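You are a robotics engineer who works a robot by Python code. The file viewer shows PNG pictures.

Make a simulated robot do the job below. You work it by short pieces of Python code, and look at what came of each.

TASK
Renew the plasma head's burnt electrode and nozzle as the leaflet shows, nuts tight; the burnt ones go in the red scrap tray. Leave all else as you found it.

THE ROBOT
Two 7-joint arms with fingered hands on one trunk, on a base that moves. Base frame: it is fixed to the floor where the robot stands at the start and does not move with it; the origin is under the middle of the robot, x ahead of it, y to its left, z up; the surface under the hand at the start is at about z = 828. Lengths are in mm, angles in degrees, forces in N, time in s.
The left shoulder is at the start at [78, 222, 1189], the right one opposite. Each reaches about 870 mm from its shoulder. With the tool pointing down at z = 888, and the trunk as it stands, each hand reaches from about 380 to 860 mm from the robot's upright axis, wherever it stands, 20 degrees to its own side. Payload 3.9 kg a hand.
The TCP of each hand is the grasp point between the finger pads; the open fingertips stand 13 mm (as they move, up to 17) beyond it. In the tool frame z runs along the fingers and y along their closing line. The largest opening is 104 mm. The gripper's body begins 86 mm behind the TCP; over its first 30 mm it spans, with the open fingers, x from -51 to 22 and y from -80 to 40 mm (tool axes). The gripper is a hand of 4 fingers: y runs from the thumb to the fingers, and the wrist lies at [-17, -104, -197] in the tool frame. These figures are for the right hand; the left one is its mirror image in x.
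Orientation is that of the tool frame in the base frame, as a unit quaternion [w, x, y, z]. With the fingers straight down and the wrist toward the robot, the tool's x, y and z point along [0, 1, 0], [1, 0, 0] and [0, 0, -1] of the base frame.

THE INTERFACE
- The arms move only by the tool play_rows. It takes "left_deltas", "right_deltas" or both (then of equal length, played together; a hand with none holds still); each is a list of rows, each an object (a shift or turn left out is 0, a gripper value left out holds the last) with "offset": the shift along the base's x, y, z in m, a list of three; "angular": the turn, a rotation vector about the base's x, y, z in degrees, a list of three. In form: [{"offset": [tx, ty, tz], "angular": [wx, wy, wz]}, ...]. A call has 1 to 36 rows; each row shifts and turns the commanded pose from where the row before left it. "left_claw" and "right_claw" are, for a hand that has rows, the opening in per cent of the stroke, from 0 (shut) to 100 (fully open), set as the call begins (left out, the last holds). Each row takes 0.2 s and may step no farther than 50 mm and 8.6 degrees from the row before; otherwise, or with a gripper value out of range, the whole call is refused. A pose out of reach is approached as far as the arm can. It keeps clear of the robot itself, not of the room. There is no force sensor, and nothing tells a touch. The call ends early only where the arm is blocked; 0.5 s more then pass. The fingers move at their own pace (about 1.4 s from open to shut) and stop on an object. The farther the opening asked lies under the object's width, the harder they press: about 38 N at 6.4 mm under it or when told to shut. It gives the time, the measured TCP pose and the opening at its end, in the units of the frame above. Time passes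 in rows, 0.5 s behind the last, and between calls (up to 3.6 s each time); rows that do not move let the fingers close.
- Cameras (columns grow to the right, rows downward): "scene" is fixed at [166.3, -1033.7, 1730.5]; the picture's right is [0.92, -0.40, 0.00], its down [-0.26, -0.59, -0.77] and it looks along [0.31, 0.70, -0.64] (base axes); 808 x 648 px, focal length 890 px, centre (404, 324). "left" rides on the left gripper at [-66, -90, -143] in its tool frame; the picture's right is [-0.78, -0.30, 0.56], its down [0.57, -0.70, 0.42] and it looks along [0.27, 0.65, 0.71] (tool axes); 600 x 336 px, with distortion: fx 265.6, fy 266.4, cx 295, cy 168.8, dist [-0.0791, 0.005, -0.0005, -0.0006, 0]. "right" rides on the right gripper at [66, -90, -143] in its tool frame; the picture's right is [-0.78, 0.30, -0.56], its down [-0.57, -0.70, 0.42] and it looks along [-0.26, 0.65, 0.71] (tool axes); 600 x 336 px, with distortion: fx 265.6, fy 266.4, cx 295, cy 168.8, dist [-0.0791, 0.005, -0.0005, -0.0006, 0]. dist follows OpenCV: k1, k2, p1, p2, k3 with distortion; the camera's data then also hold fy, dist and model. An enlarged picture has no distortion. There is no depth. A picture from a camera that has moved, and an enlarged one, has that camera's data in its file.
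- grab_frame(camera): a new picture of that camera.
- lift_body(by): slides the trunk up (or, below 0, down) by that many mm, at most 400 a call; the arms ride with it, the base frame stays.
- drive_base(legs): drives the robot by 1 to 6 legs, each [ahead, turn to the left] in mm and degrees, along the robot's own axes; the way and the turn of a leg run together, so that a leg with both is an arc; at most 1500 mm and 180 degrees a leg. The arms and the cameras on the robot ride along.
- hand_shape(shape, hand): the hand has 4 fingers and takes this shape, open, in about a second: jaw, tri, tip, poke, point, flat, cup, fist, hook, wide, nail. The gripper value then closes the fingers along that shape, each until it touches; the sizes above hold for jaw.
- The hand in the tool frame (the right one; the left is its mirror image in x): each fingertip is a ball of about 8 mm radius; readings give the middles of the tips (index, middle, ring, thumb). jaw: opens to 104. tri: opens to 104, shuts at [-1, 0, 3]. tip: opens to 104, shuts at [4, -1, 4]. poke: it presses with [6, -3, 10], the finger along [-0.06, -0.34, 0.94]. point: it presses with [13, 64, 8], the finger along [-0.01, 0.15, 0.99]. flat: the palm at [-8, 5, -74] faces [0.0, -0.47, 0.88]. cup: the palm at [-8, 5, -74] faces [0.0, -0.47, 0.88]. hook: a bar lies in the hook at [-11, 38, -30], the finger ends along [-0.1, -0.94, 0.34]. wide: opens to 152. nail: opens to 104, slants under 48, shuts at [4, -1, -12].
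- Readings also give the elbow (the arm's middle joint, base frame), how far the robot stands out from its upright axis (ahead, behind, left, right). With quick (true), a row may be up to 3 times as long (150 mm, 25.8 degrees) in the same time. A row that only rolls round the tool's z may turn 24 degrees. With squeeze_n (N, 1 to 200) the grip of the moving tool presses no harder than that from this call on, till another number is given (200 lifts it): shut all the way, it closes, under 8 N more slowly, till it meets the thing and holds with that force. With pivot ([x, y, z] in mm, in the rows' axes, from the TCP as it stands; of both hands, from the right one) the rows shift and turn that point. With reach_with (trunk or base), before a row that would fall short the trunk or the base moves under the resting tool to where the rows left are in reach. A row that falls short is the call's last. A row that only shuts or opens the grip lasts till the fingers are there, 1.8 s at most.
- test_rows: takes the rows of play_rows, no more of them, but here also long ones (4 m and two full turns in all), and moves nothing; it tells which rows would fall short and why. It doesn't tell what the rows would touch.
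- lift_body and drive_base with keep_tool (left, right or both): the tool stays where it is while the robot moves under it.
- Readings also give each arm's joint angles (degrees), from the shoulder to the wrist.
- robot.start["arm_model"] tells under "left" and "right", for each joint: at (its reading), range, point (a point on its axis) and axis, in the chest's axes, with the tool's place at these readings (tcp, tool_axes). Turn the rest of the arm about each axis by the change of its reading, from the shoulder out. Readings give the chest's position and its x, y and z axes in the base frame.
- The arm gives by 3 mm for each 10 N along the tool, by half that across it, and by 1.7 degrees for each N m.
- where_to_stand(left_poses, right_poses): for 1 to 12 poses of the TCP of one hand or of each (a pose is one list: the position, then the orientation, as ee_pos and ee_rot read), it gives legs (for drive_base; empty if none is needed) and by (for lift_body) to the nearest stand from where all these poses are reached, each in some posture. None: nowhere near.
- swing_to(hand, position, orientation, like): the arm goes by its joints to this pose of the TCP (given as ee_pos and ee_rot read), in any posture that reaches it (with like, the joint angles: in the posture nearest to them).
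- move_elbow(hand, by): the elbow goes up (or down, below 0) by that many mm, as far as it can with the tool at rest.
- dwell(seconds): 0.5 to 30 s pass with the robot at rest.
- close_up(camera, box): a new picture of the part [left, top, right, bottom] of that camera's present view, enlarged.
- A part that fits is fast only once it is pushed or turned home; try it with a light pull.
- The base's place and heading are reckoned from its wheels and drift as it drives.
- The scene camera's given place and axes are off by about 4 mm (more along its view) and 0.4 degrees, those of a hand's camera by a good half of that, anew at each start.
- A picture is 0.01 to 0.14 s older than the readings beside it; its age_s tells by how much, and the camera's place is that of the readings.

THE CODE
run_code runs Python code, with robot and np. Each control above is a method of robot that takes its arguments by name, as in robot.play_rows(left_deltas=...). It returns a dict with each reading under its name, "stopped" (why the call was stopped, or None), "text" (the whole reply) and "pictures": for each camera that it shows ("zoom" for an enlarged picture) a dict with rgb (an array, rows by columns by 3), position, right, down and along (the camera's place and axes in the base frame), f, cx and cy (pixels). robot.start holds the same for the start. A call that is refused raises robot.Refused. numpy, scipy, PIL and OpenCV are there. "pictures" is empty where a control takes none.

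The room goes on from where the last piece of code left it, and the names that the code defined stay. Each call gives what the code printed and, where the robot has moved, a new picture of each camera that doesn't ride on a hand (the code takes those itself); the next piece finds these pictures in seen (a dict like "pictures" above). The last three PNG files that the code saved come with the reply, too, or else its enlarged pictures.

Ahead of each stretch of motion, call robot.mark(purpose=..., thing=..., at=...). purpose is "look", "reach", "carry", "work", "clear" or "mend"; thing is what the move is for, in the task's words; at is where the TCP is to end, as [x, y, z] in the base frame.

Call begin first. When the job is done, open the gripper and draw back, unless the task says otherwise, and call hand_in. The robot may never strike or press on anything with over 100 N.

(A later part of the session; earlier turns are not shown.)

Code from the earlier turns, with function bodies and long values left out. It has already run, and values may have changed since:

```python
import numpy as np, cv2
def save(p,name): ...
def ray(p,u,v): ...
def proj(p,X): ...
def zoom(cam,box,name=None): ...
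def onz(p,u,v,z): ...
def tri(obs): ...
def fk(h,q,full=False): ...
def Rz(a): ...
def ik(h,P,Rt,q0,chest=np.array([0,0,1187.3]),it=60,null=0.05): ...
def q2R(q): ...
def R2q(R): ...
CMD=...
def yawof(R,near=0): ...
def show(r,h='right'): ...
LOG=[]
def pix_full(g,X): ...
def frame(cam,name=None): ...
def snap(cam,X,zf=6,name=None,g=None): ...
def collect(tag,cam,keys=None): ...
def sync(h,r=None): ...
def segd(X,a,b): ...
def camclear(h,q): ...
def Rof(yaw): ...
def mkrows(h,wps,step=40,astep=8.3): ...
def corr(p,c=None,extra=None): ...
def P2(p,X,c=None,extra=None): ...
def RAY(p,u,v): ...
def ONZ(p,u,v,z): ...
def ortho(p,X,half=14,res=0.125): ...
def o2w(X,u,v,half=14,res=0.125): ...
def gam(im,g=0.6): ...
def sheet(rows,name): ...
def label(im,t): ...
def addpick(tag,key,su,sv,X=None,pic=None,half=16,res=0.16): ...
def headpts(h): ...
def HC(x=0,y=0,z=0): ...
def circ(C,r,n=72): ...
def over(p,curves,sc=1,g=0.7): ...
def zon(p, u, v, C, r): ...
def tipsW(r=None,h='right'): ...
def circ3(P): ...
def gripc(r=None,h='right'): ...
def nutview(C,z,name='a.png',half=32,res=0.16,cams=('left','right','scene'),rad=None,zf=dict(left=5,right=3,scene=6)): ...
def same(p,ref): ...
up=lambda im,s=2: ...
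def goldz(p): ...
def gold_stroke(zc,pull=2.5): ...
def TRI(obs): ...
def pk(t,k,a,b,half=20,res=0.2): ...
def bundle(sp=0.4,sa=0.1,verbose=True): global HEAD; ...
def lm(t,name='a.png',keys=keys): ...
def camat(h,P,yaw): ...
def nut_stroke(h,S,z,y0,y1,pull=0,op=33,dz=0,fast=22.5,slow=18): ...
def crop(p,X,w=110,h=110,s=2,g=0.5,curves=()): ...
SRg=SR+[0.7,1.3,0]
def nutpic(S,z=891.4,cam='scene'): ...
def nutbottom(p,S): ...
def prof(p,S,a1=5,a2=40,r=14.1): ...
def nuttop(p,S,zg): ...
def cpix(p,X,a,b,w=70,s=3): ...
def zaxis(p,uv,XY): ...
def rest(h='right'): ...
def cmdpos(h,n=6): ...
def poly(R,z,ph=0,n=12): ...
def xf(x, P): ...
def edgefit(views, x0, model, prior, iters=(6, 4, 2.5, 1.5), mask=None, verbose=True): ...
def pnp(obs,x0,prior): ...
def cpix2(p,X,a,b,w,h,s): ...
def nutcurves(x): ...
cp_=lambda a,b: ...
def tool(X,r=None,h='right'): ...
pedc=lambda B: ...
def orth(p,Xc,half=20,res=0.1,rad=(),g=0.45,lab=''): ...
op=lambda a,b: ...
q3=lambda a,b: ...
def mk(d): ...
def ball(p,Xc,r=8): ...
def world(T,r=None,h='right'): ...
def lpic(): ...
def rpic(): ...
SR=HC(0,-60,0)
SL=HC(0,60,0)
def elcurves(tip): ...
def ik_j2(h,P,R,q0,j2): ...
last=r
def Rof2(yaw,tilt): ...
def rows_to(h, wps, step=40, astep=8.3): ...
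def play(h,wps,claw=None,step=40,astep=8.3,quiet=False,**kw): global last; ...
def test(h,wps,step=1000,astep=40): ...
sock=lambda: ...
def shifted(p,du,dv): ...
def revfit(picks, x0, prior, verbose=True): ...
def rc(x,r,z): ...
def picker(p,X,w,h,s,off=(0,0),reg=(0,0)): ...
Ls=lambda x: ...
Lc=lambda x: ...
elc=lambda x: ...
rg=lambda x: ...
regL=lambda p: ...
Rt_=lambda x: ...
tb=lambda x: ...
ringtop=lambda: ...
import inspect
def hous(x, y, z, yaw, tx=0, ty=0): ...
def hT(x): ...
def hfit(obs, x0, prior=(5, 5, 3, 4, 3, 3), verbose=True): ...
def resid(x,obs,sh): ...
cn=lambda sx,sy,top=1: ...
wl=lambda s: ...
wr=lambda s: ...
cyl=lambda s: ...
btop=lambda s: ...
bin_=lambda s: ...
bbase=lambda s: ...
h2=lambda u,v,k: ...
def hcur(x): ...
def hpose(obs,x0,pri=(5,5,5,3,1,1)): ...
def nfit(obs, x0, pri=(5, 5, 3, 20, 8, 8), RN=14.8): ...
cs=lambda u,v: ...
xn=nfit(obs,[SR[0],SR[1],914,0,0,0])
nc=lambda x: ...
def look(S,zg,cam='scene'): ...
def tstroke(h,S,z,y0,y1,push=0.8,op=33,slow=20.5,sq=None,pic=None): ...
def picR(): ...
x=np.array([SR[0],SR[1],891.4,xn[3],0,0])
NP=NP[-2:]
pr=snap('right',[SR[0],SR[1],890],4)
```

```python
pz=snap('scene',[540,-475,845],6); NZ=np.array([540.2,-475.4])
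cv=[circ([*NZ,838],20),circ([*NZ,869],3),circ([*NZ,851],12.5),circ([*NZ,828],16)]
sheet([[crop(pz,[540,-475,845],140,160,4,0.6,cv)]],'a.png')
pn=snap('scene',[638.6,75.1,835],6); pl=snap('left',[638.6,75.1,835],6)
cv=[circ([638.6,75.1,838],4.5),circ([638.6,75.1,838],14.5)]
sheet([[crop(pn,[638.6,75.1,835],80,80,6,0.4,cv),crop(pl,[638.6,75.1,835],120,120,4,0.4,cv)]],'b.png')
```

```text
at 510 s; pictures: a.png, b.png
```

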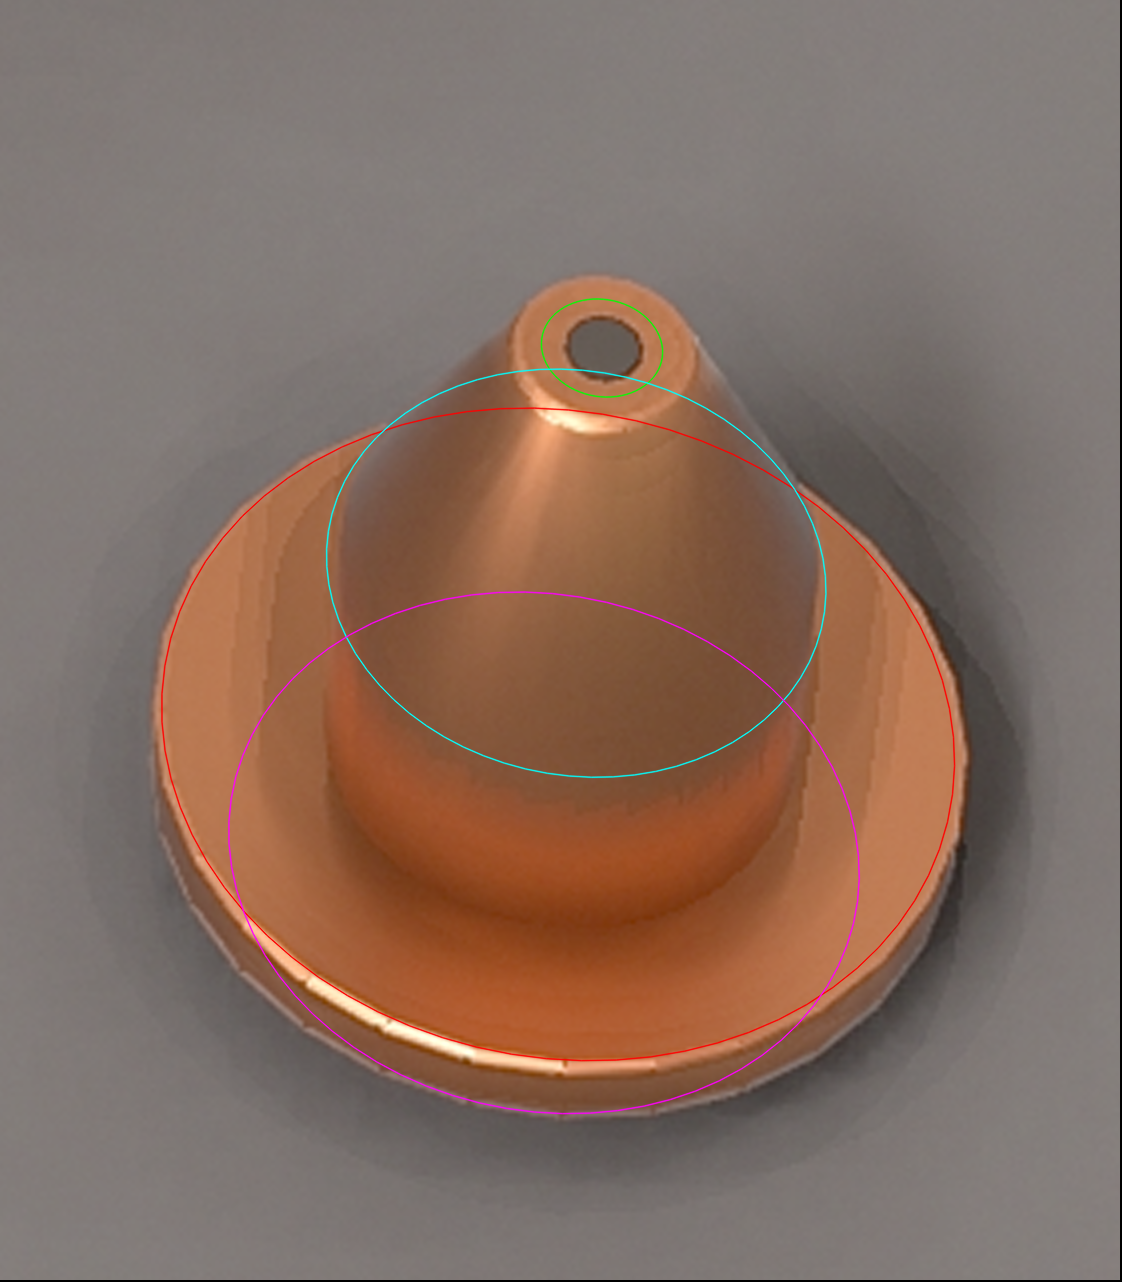

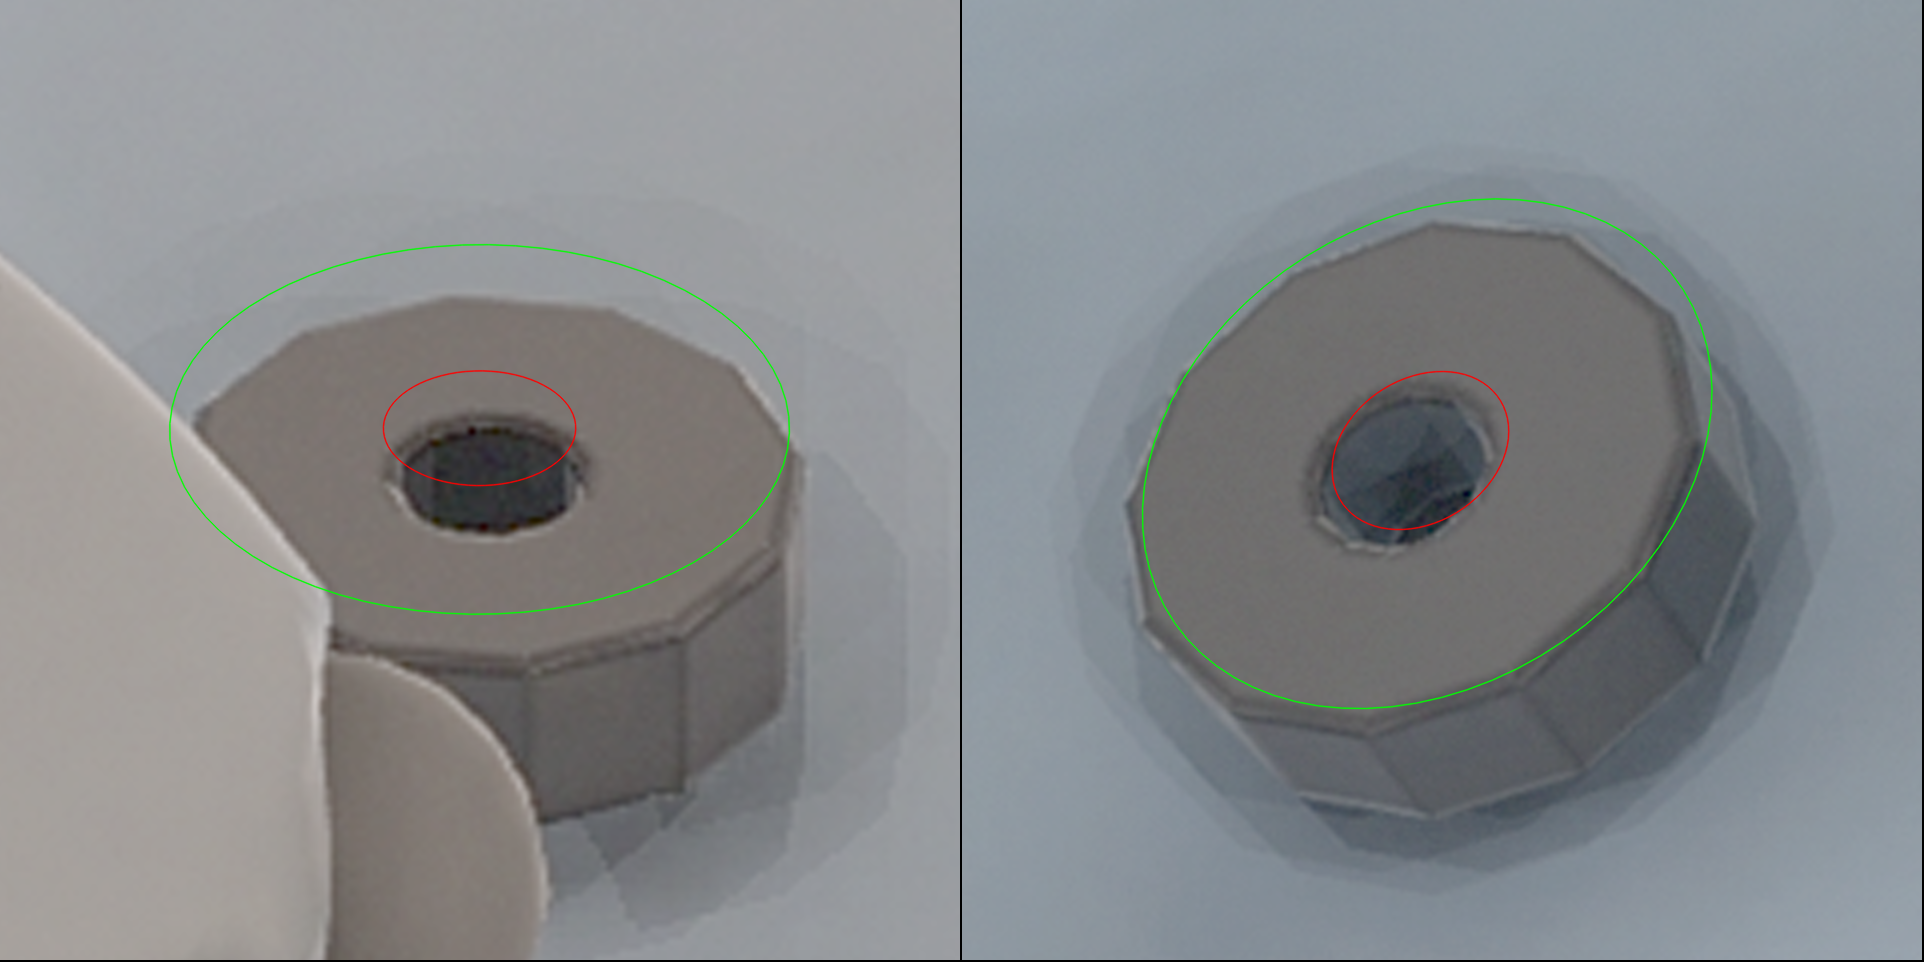

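```python
X0=[638.6,75.1,835]; cs=lambda u,v:cpix2(pn,X0,u,v,80,80,6); cl=lambda u,v:cpix2(pl,X0,u-962,v,120,120,4)
obs=[(pn,cs(488,475),'c')]+[(pn,cs(*q),'t') for q in [(528,672),(684,638),(784,559),(803,458),(738,368),(612,309),(450,296),(301,332)]]+[(pn,cs(684,792),'b')]
obs+=[(pl,cl(1404,468),'c')]+[(pl,cl(*q),'t') for q in [(1433,222),(1568,235),(1673,315),(1699,443),(1644,580),(1520,690),(1367,737),(1232,714),(1142,625),(1126,502)]]+[(pl,cl(*q),'b') for q in [(1755,520),(1704,658),(1583,768),(1434,816),(1301,794)]]
xl=nfit(obs,[638.6,75.1,838,0,0,0],pri=(5,5,3,20,.3,.3))
robot.mark(purpose='clear',thing='right thumb nut',at=[SRg[0],SRg[1]-5,930])
r=play('right',[(None,None),(None,None),([SRg[0],SRg[1],905],None,15),([SRg[0],SRg[1]-8,925],None,22)],claw=38,quiet=True)
robot.mark(purpose='reach',thing='new nozzle',at=[NZ[0],NZ[1],851])
r=play('right',[([528,-230,935],None,42),([538,-440,912],-55,45),([NZ[0],NZ[1],888],None,24)],claw=40)
ps=snap('scene',[SR[0],SR[1],890],6); NP.append(ps); print(nuttop(ps,SR,891))
x=np.array([SR[0],SR[1],891.4,xn[3],0,0])
pr=snap('right',[*NZ,850],3)
sheet([[crop(q,[SR[0],SR[1],888],80,80,4,0.4,nc(x)[:1]) for q in NP[-2:]],[over(pr,[circ([*NZ,838],20.3),circ([*NZ,869],3)],1,0.6)]],'a.png')
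```

```text
nut [640.05, 76.03, 835.1, 13.59, 0.02, 2.55] sd [0.12, 0.05, 0.13, 0.28, 0.27, 0.48] rms 0.41 
 boss bottom [639.42  76.04 821.11]
right t 515.3 pos [538.6, -475.0, 890.3] err [-1.6  0.4  2.3] yaw -55.0 cmd -55.0 tilt [-0.1   0.33] w 42.2 stop None
   tips [[9.1, 28.4, 3.7], [-11.5, 28.4, 4.1], [-30.2, -6.2, -54.0], [0.2, -29.1, 3.7]] q [87.6, 92.5, -110.3, 95.6, -117.2, 55.4, -89.0]
   elbow [189.5, -483.4, 1274.3] out [597.0, 235.0, 393.0, 551.0]
894.3
at 515 s; pictures: scene, a.png
```

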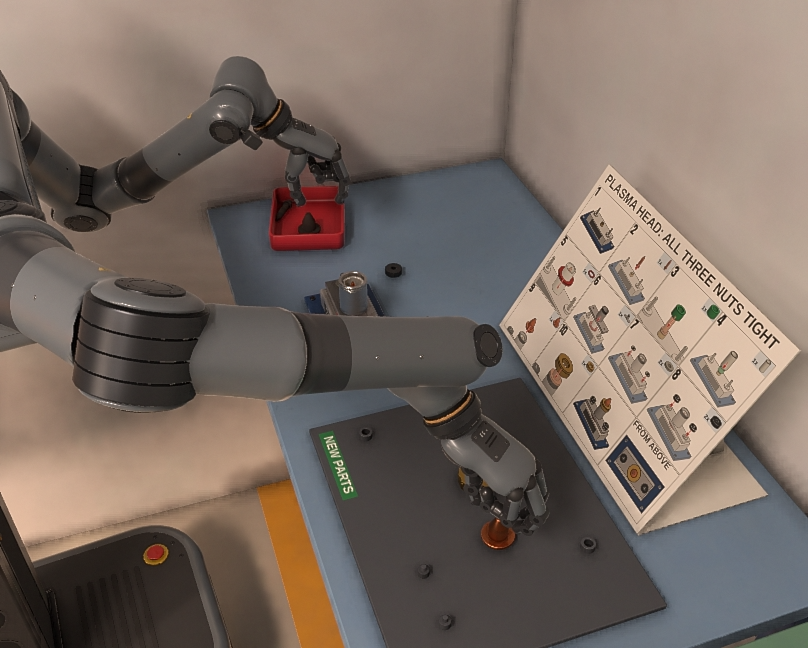

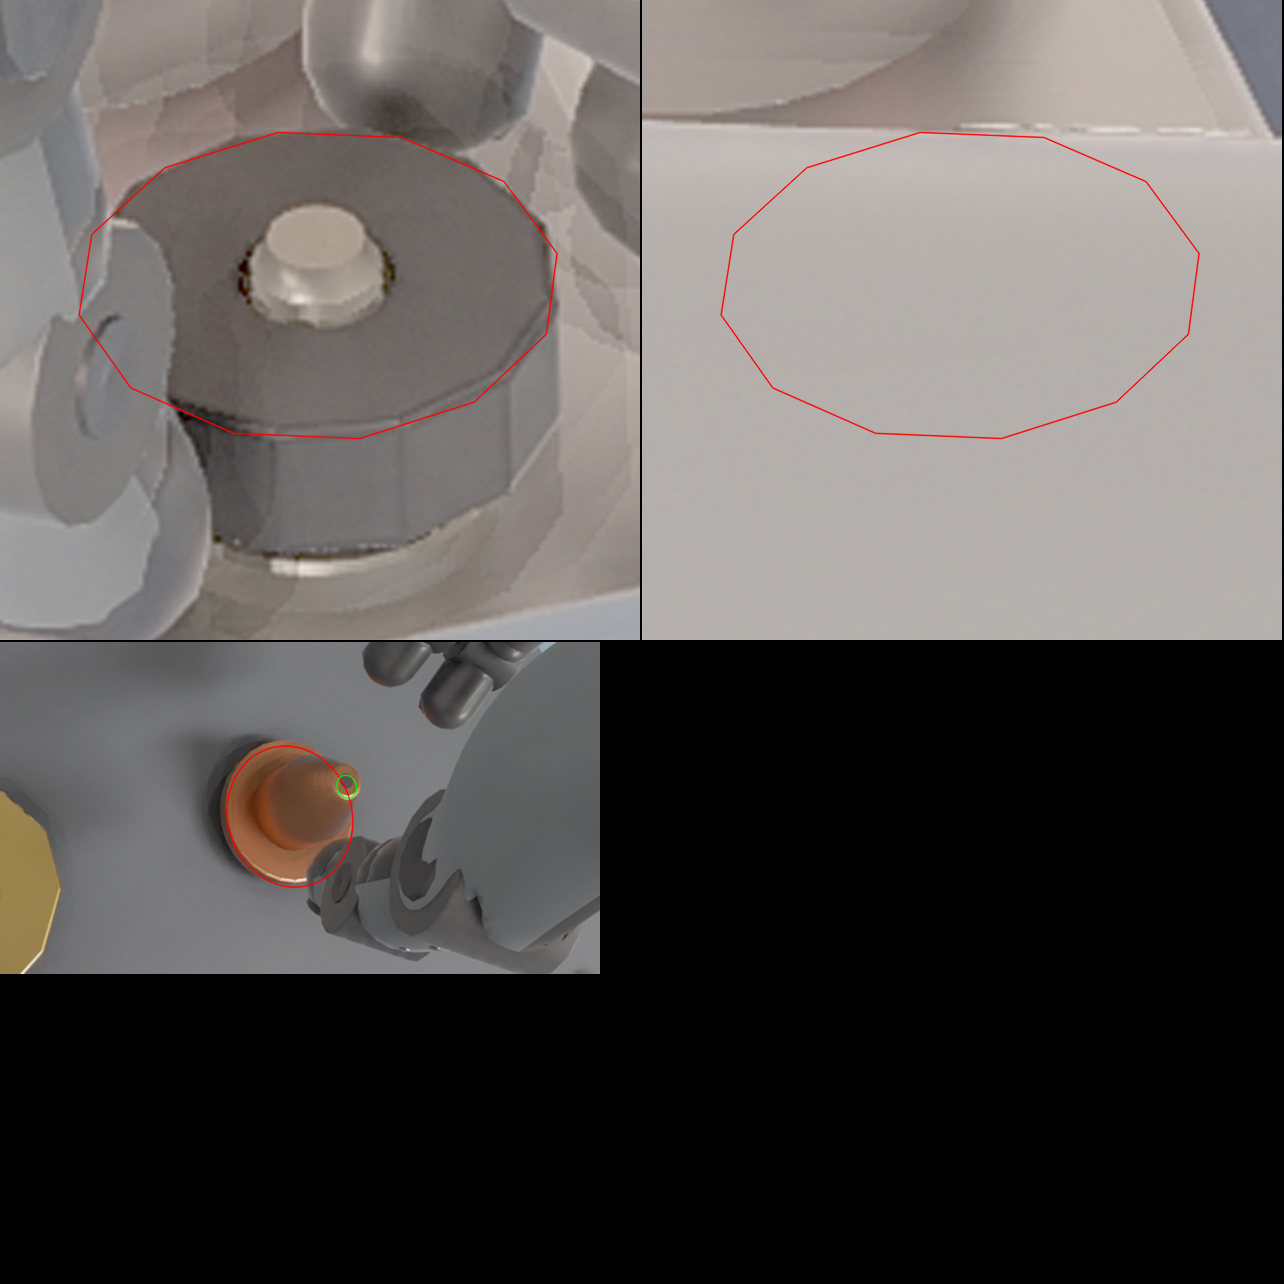

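```python
prev=None
for l in LOG:
    if 'left_ee_pos' not in l: continue
    p=np.array(l['left_ee_pos']); y=yawof(q2R(l['left_ee_rot']),0)
    if prev is None or np.linalg.norm(p-prev[0])>8 or abs(y-prev[1])>20:
        if 175<l['t']<285 : print(l['t'],p,round(y),l['left_elbow'],l['stands out'][2],l['left_joint angles'],l['stopped'])
    prev=(p,y)
print(last['left_elbow'],last['left_joint angles'],last['stands out'],CMD['left'])
```

```text
182.1 [526.8  18.9 889.6] -42 [198.9, 266.8, 927.1] 335.0 [19.5, 13.4, -30.1, 114.9, 22.9, -85.0, 3.5] None
185.0 [528.3  19.3 889.4] 33 [240.6, 229.5, 947.7] 298.0 [30.5, 9.1, -48.3, 102.5, -8.7, -111.6, 82.3] None
188.2 [527.7  20.5 889.9] -42 [231.1, 333.1, 967.5] 407.0 [26.2, 28.5, -38.6, 116.8, 31.9, -77.4, 15.9] None
190.3 [525.3  19.9 890.1] 48 [213.1, 166.5, 940.2] 289.0 [26.4, -5.3, -40.2, 92.7, -26.1, -115.0, 83.4] None
192.7 [528.6  19.6 891. ] -42 [226.5, 329.1, 964.1] 406.0 [26.1, 28.4, -38.5, 116.8, 32.0, -77.2, 15.5] None
195.0 [526.5  19.6 890.4] 49 [216.3, 164.5, 939.7] 291.0 [26.9, -5.7, -40.0, 92.1, -26.3, -115.5, 83.3] None
197.5 [528.8  20.  891.5] -42 [226.6, 331.0, 962.4] 405.0 [26.2, 28.1, -38.4, 116.7, 32.0, -77.7, 15.5] None
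199.6 [526.8  19.2 890.3] 48 [215.4, 166.7, 937.8] 289.0 [26.7, -5.2, -40.0, 92.7, -25.9, -115.2, 83.3] None
201.9 [530.4  19.7 890.4] -42 [225.0, 330.5, 963.9] 405.0 [26.4, 28.2, -38.6, 116.6, 31.8, -77.5, 15.8] None
204.5 [527.5  21.6 892.5] 49 [216.7, 163.9, 939.7] 290.0 [26.9, -5.6, -40.0, 92.2, -26.4, -115.5, 83.5] None
207.1 [527.9  20.  891.9] -43 [228.1, 329.0, 962.0] 405.0 [26.1, 28.1, -38.1, 116.6, 32.8, -77.5, 14.2] None
209.4 [526.6  19.7 889.8] 47 [217.1, 170.2, 938.8] 289.0 [26.8, -4.6, -40.7, 93.3, -25.3, -115.3, 82.9] None
211.7 [528.8  19.9 891.7] -43 [231.5, 331.6, 964.7] 407.0 [26.6, 28.5, -38.4, 116.8, 32.8, -77.7, 14.8] None
213.9 [527.8  18.6 893. ] 48 [217.2, 171.2, 939.4] 289.0 [26.9, -5.0, -40.1, 93.1, -25.3, -115.4, 82.9] None
216.2 [529.   21.  892.6] -43 [227.7, 331.5, 964.7] 407.0 [26.5, 28.5, -38.5, 116.7, 32.8, -77.4, 14.6] None
218.3 [527.4  21.  890.9] 47 [219.7, 168.2, 937.0] 289.0 [26.9, -4.5, -40.4, 93.4, -24.9, -115.2, 83.2] None
220.8 [528.9  19.8 893. ] -43 [229.7, 333.5, 965.7] 409.0 [26.7, 28.9, -38.6, 117.0, 33.1, -77.2, 15.0] None
223.0 [527.1  20.2 893.2] 47 [218.9, 164.7, 938.6] 290.0 [26.6, -5.3, -39.9, 93.3, -25.9, -115.1, 82.2] None
225.3 [529.3  19.2 893.2] -43 [224.7, 330.0, 965.5] 405.0 [26.2, 28.0, -38.1, 116.7, 32.5, -77.7, 14.2] None
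228.0 [527.2  18.9 893.1] 47 [217.2, 167.0, 938.1] 290.0 [26.8, -5.0, -40.2, 93.1, -25.7, -115.1, 82.5] None
230.3 [529.9  21.  892.1] -43 [226.0, 328.2, 966.2] 406.0 [26.4, 28.2, -38.3, 116.5, 32.5, -77.4, 14.7] None
232.6 [527.6  21.4 894. ] 47 [217.2, 165.7, 939.9] 290.0 [26.8, -4.8, -40.1, 93.2, -25.3, -115.2, 82.5] None
235.2 [528.4  19.9 895.2] -43 [230.9, 329.8, 964.6] 405.0 [26.4, 28.2, -38.2, 116.9, 32.7, -77.9, 14.6] None
237.4 [526.7  19.3 893.4] 48 [217.5, 164.8, 939.0] 290.0 [26.6, -5.4, -39.7, 93.3, -26.1, -115.3, 82.1] None
239.9 [528.6  20.6 895.2] -43 [224.6, 327.9, 961.7] 403.0 [25.9, 27.5, -37.4, 116.8, 32.7, -78.1, 13.8] None
242.2 [526.8  20.7 893.9] 47 [216.7, 165.6, 937.2] 290.0 [26.7, -5.4, -39.7, 93.2, -26.1, -115.5, 82.0] None
244.5 [529.   20.7 895.1] -43 [224.2, 327.6, 959.7] 403.0 [26.2, 27.7, -37.6, 116.8, 32.5, -78.2, 14.0] None
246.6 [525.4  21.7 895. ] 47 [214.6, 163.2, 939.0] 290.0 [26.2, -5.6, -39.7, 93.5, -26.8, -115.3, 81.5] None
249.1 [529.1  20.2 893.8] -43 [227.2, 329.6, 962.4] 403.0 [25.9, 27.4, -37.3, 116.9, 32.7, -78.2, 13.6] None
251.3 [529.6  17.8 893.7] 47 [216.2, 162.5, 939.3] 289.0 [27.0, -5.4, -39.8, 93.0, -25.9, -115.2, 82.1] None
253.7 [529.8  19.6 894. ] -43 [228.5, 328.6, 960.7] 403.0 [26.3, 27.7, -37.7, 116.7, 32.9, -78.1, 14.0] None
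255.9 [527.6  20.2 894.3] 47 [216.7, 167.5, 936.9] 290.0 [26.7, -5.4, -39.7, 93.3, -26.1, -115.1, 82.0] None
258.7 [529.1  20.9 894.6] -43 [227.7, 330.0, 961.3] 403.0 [26.0, 27.6, -37.3, 116.8, 32.7, -78.1, 13.9] None
260.8 [526.8  20.4 894.6] 47 [215.6, 160.5, 939.2] 291.0 [26.4, -6.3, -39.1, 92.9, -27.3, -115.1, 81.2] None
263.3 [529.9  20.9 893.9] -43 [228.2, 328.1, 967.6] 405.0 [26.5, 28.1, -38.0, 116.6, 32.9, -77.8, 14.4] None
265.8 [527.9  21.2 898.1] 47 [217.8, 159.0, 935.1] 291.0 [26.5, -6.4, -39.0, 93.2, -27.6, -115.1, 80.6] None
269.0 [639.   80.  835.8] 0 [246.0, 279.8, 954.5] 355.0 [30.0, 17.9, -36.1, 90.7, 6.9, -75.5, 45.1] None
271.4 [638.2  79.6 869.8] 0 [253.6, 279.4, 964.6] 353.0 [31.7, 18.1, -34.2, 93.9, 8.4, -80.2, 43.9] None
272.5 [592.5 115.8 936.3] -8 [237.8, 320.1, 962.3] 394.0 [27.8, 25.5, -28.2, 112.3, 17.7, -89.2, 35.0] None
273.4 [537.6 148.4 966.1] -18 [204.6, 353.6, 962.1] 430.0 [20.7, 31.3, -20.5, 126.8, 28.0, -93.3, 25.3] None
[188.0, 321.5, 940.0] [17.3, 23.3, -19.1, 124.2, 16.5, -93.8, 24.9] [597.0, 235.0, 393.0, 551.0] {'p': array([545.02081377, 159.44797168, 950.61219801]), 'yaw': np.float64(-10.227908446642948), 'R': array([[ 0.17754649,  0.98401153,  0.01409099],
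       [ 0.98411161, -0.17754649, -0.00126098],
       [ 0.00126098,  0.01409099, -0.99989992]])}
at 515 s; pictures: none, as the robot has not moved
```

```python
robot.mark(purpose='reach',thing='left thumb nut',at=[639.3,74.5,836])
last=robot.hand_shape(shape='tri',hand='left'); print(last['stopped'],last['left_shape'],last['left_ee_pos'],cmdpos('left'),CMD['left']['p'])
r=play('left',[([590,118,920],-6,36),([634,79,872],-1.4,38),([639.3,74.5,853],None,19)],claw=42,squeeze_n=20)
pl=snap('left',[639.3,74.5,838],4); ps=snap('scene',[639.3,74.5,845],6)
cv=[circ([639.3,74.5,837],4.5),circ([639.3,74.5,837],14.8)]
sheet([[over(pl,cv,2,0.5)],[crop(ps,[639.3,74.5,845],200,130,3,0.5,cv)]],'a.png'); gripc(h='left')
```

```text
None tri [546.3, 159.7, 950.0] [544.81545872 159.46064313 950.27918176] [545.02081377 159.44797168 950.61219801]
left t 517.9 pos [638.3, 73.9, 852.4] err [-1.  -0.6 -0.6] yaw -1.5 cmd -1.4 tilt [0. 0.] w 40.5 stop None
   tips [[-8.7, 25.8, 3.1], [11.2, 26.8, 2.4], [30.7, -7.3, -54.0], [-0.9, -27.8, 1.2]] q [29.1, 12.7, -31.2, 90.9, 4.0, -77.7, 38.6]
   elbow [241.2, 256.4, 949.6] out [703.0, 235.0, 328.0, 552.0]
grip centre tool [2.6 0.1] R-8 20.1 world [638.4  76.5] z [849.3 850.  851.2]
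at 518 s; pictures: scene, a.png
```

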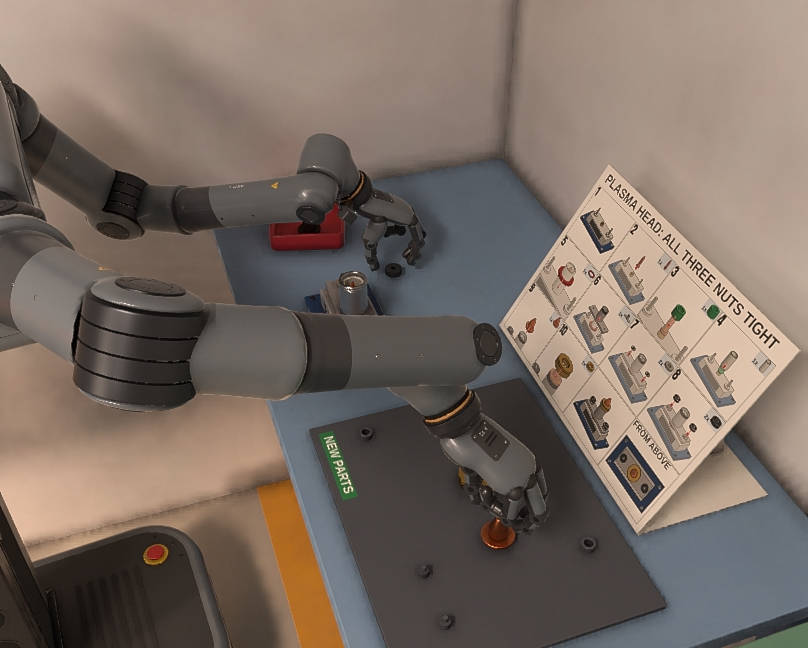

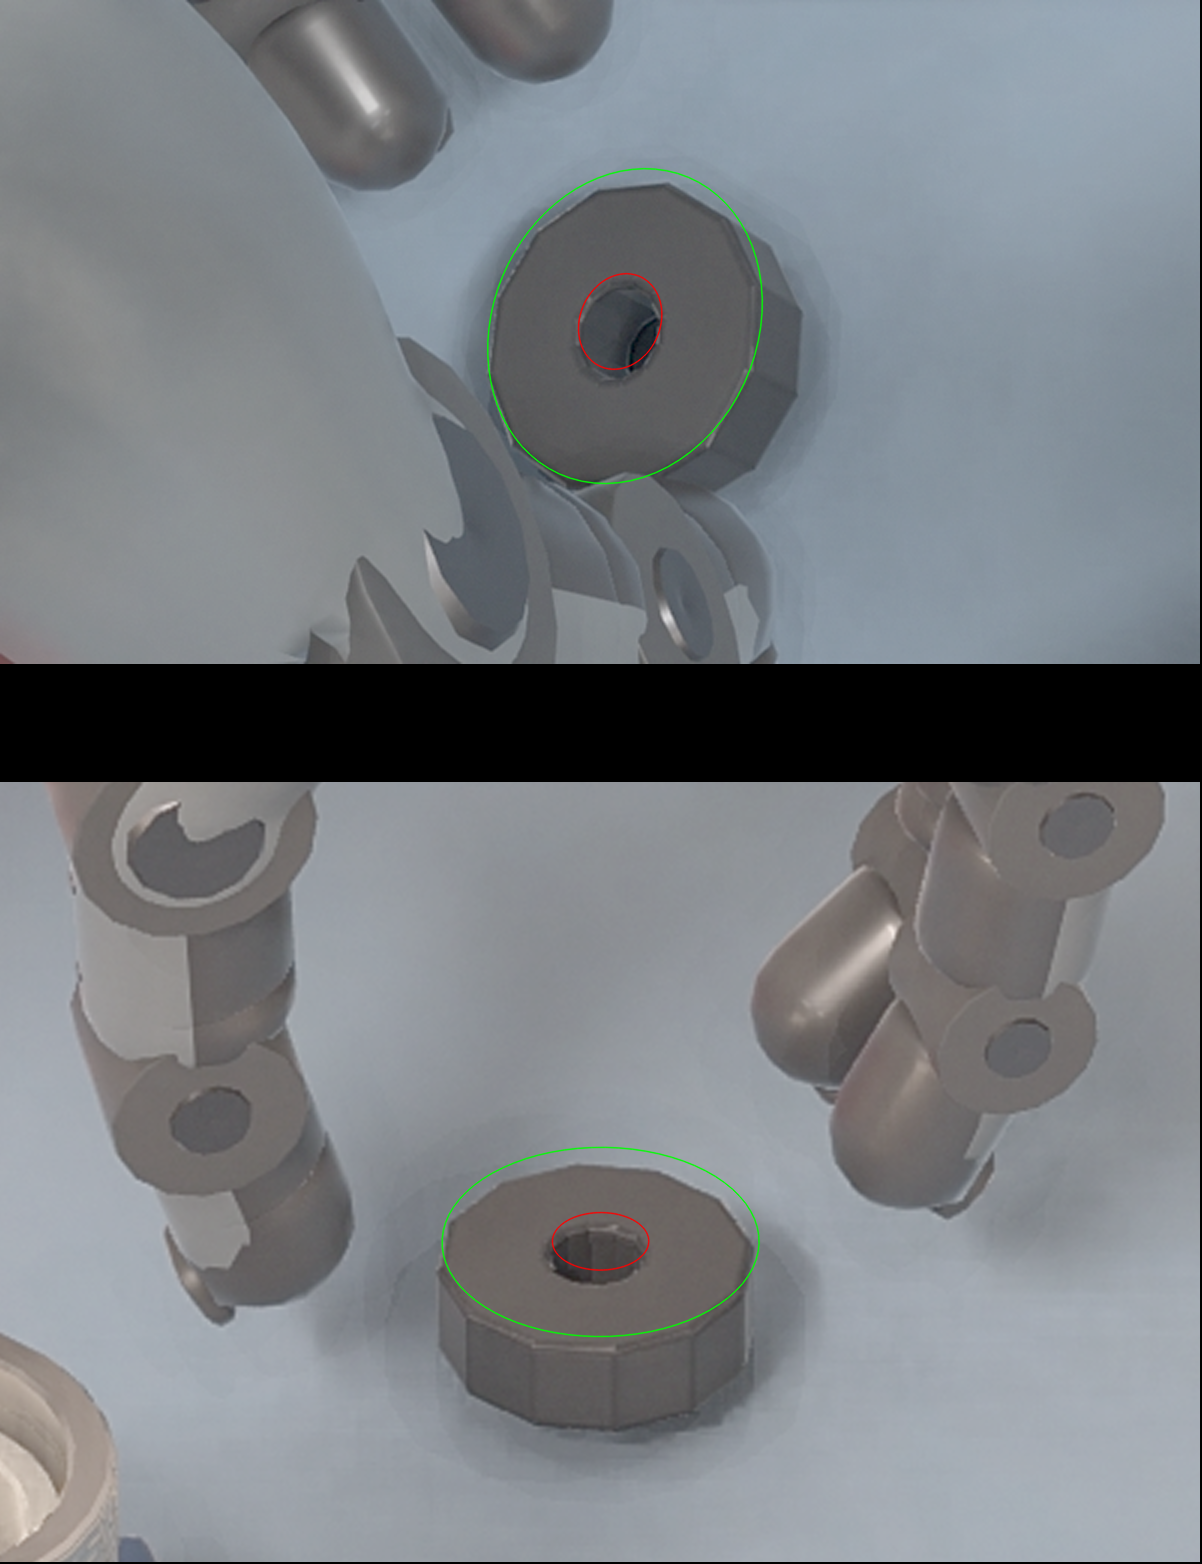

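```python
r=play('left',[([639.3,74.5,842],None,11),([639.3,74.5,835.6],None,7)],claw=42,quiet=True)
r=play('left',[(None,None)]*3,claw=0,squeeze_n=20); gripc(h='left')
robot.mark(purpose='carry',thing='left thumb nut',at=[SL[0],SL[1],895])
r=play('left',[([639.3,74.5,843],None,8),([636,73,868],None,26)]); gripc(h='left')
pl=snap('left',world([0,0,3],h='left') if 'h' in inspect.signature(world).parameters else last['left_ee_pos'],4); ps=snap('scene',last['left_ee_pos'],6)
sheet([[over(pl,[],2,0.5)],[crop(ps,last['left_ee_pos'],200,130,3,0.5,[])]],'a.png'); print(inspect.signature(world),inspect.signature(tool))
```

```text
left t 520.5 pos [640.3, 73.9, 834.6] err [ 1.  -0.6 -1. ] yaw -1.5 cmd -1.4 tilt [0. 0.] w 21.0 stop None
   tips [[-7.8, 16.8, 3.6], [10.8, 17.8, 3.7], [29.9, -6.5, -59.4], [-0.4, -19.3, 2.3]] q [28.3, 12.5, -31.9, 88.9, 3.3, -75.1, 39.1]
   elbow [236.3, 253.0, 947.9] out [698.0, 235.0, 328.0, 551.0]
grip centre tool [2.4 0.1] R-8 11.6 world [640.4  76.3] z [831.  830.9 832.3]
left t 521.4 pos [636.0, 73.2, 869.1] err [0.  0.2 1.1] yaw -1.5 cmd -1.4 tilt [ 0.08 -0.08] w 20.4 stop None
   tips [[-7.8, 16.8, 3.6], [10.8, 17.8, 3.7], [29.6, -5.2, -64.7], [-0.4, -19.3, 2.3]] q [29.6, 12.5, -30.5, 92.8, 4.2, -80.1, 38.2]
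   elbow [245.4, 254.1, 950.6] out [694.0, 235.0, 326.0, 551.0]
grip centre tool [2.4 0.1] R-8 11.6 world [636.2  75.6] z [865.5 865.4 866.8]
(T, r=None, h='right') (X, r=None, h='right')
at 521 s; pictures: scene, a.png
```

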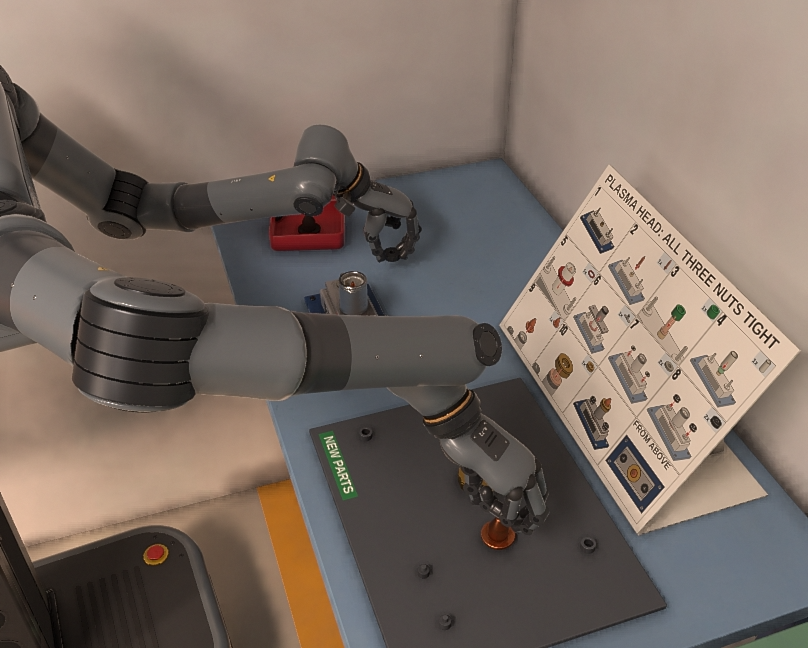

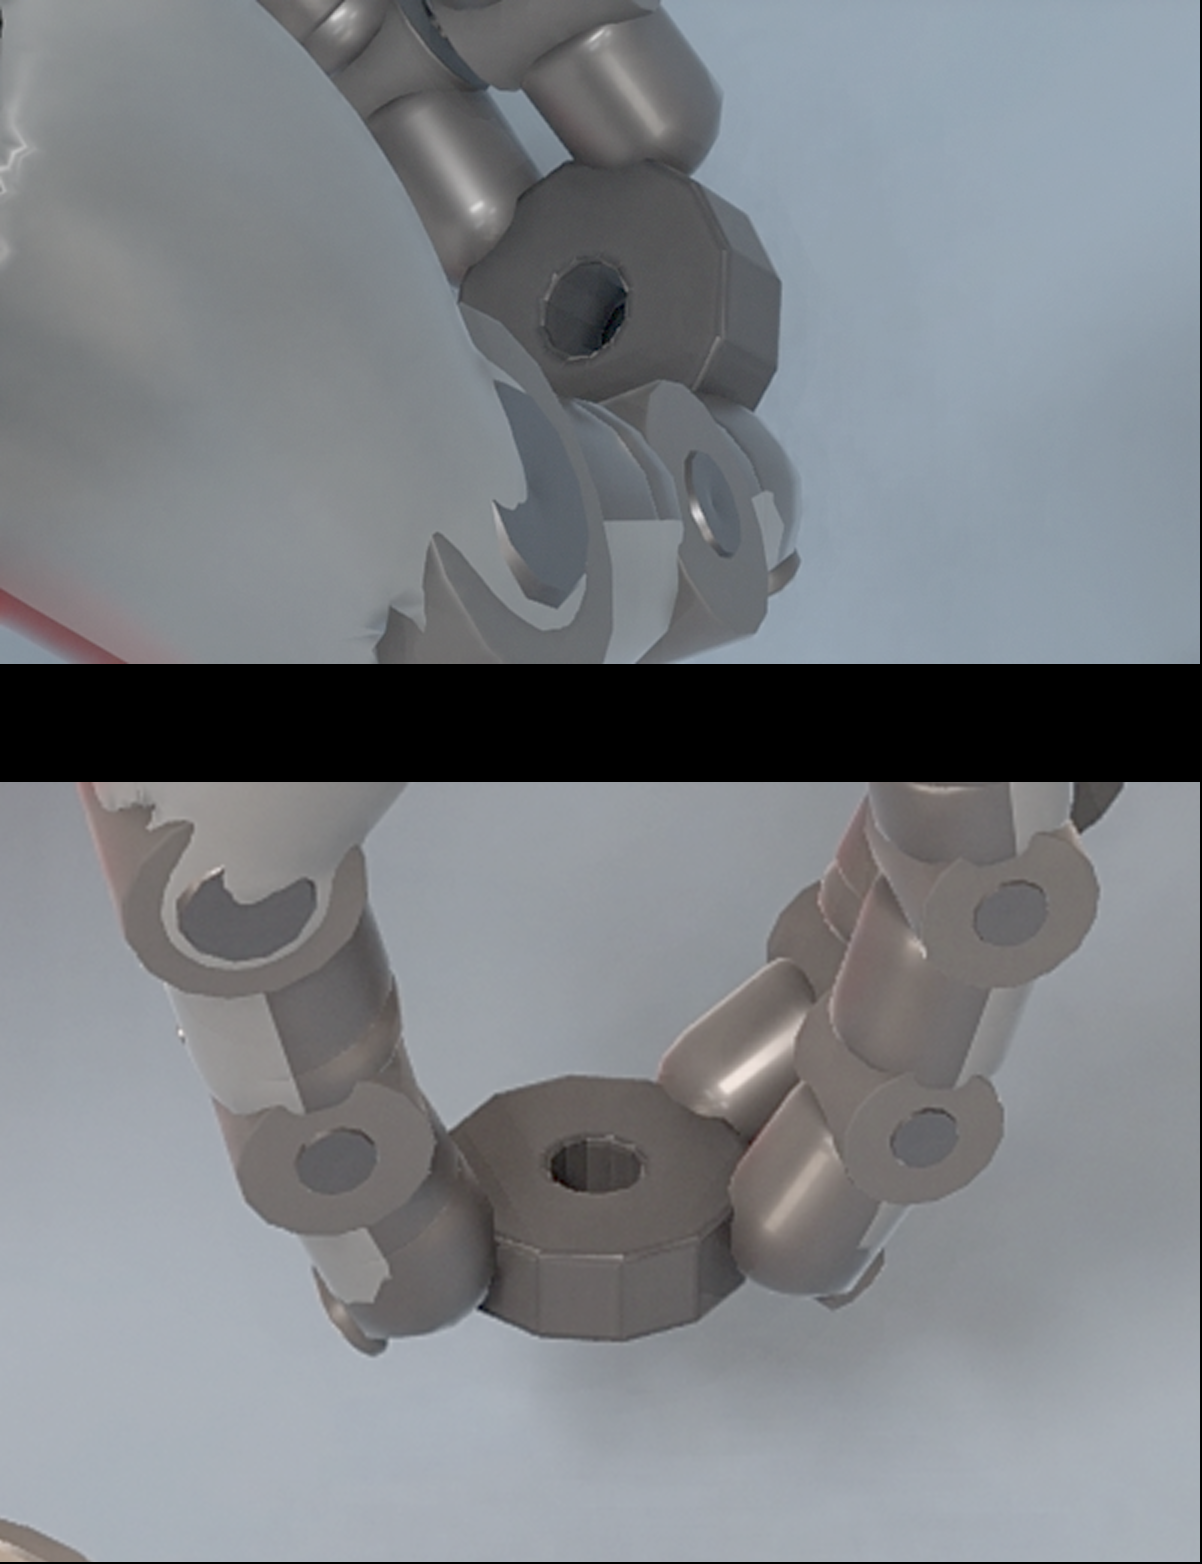

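```python
X0=last['left_ee_pos']; cs=lambda u,v:cpix2(ps,X0,u,v-782,200,130,3)
obs=[(ps,cs(597,1163),'c')]+[(ps,cs(*q),'t') for q in [(539,1255),(620,1260),(696,1240),(497,1096),(570,1076)]]+[(ps,cs(*q),'b') for q in [(540,1335),(622,1341),(698,1322)]]
obs+=[(pl,h2(585,308,2),'c')]+[(pl,h2(*q,2),'t') for q in [(697,182),(725,250),(722,336),(571,161),(460,293)]]+[(pl,h2(*q,2),'b') for q in [(749,216),(781,286),(778,369)]]
xl=nfit(obs,[636,75,870,0,0,0]); nt=tool(xl[:3],h='left'); print('nut top in tool',nt,' vs cmd',xl[:3]-CMD['left']['p'])
Y=20; off=Rof2(Y,np.zeros(2))@nt; T=np.array([SL[0],SL[1],914])-off; print(T)
r=play('left',[([615,66,900],3,39),([560,42,922],13,33),([T[0]+3,T[1]+4,921],Y,20),(T,None,9)])
pl=snap('left',world([0,0,10],h='left'),4); ps=snap('scene',[SL[0],SL[1],905],6)
st=[circ([*SL[:2],894.7],2.8),circ([*SL[:2],877.4],11.5),circ([*SL[:2],914],4.5),circ([*SL[:2],914],14.5),circ([*SL[:2],877.4],4)]
sheet([[over(pl,st,3,0.4)]],'a.png'); sheet([[crop(ps,[SL[0],SL[1],905],120,100,6,0.4,st)]],'b.png')
```

```text
nut [636.6, 75.01, 868.86, 16.24, -0.4, 0.22] sd [0.11, 0.12, 0.14, 0.37, 0.41, 0.75] rms 0.31 
 boss bottom [636.55  74.91 854.86]
nut top in tool [1.82656773 0.55479712 0.23689957]  vs cmd [0.60144564 2.01151263 0.86134524]
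[528.82894282  17.20432376 914.23689957]
left t 523.1 pos [527.9, 15.2, 912.7] err [-0.9 -2.  -1.5] yaw 20.2 cmd 20.0 tilt [0.13 0.19] w 20.1 stop None
   tips [[-7.8, 16.8, 3.6], [10.8, 17.8, 3.7], [29.6, -5.2, -64.7], [-0.6, -19.0, 2.1]] q [30.1, 11.4, -46.6, 108.3, -6.1, -107.8, 70.6]
   elbow [240.0, 243.0, 949.2] out [588.0, 235.0, 313.0, 550.0]
at 523 s; pictures: scene, a.png, b.png
```

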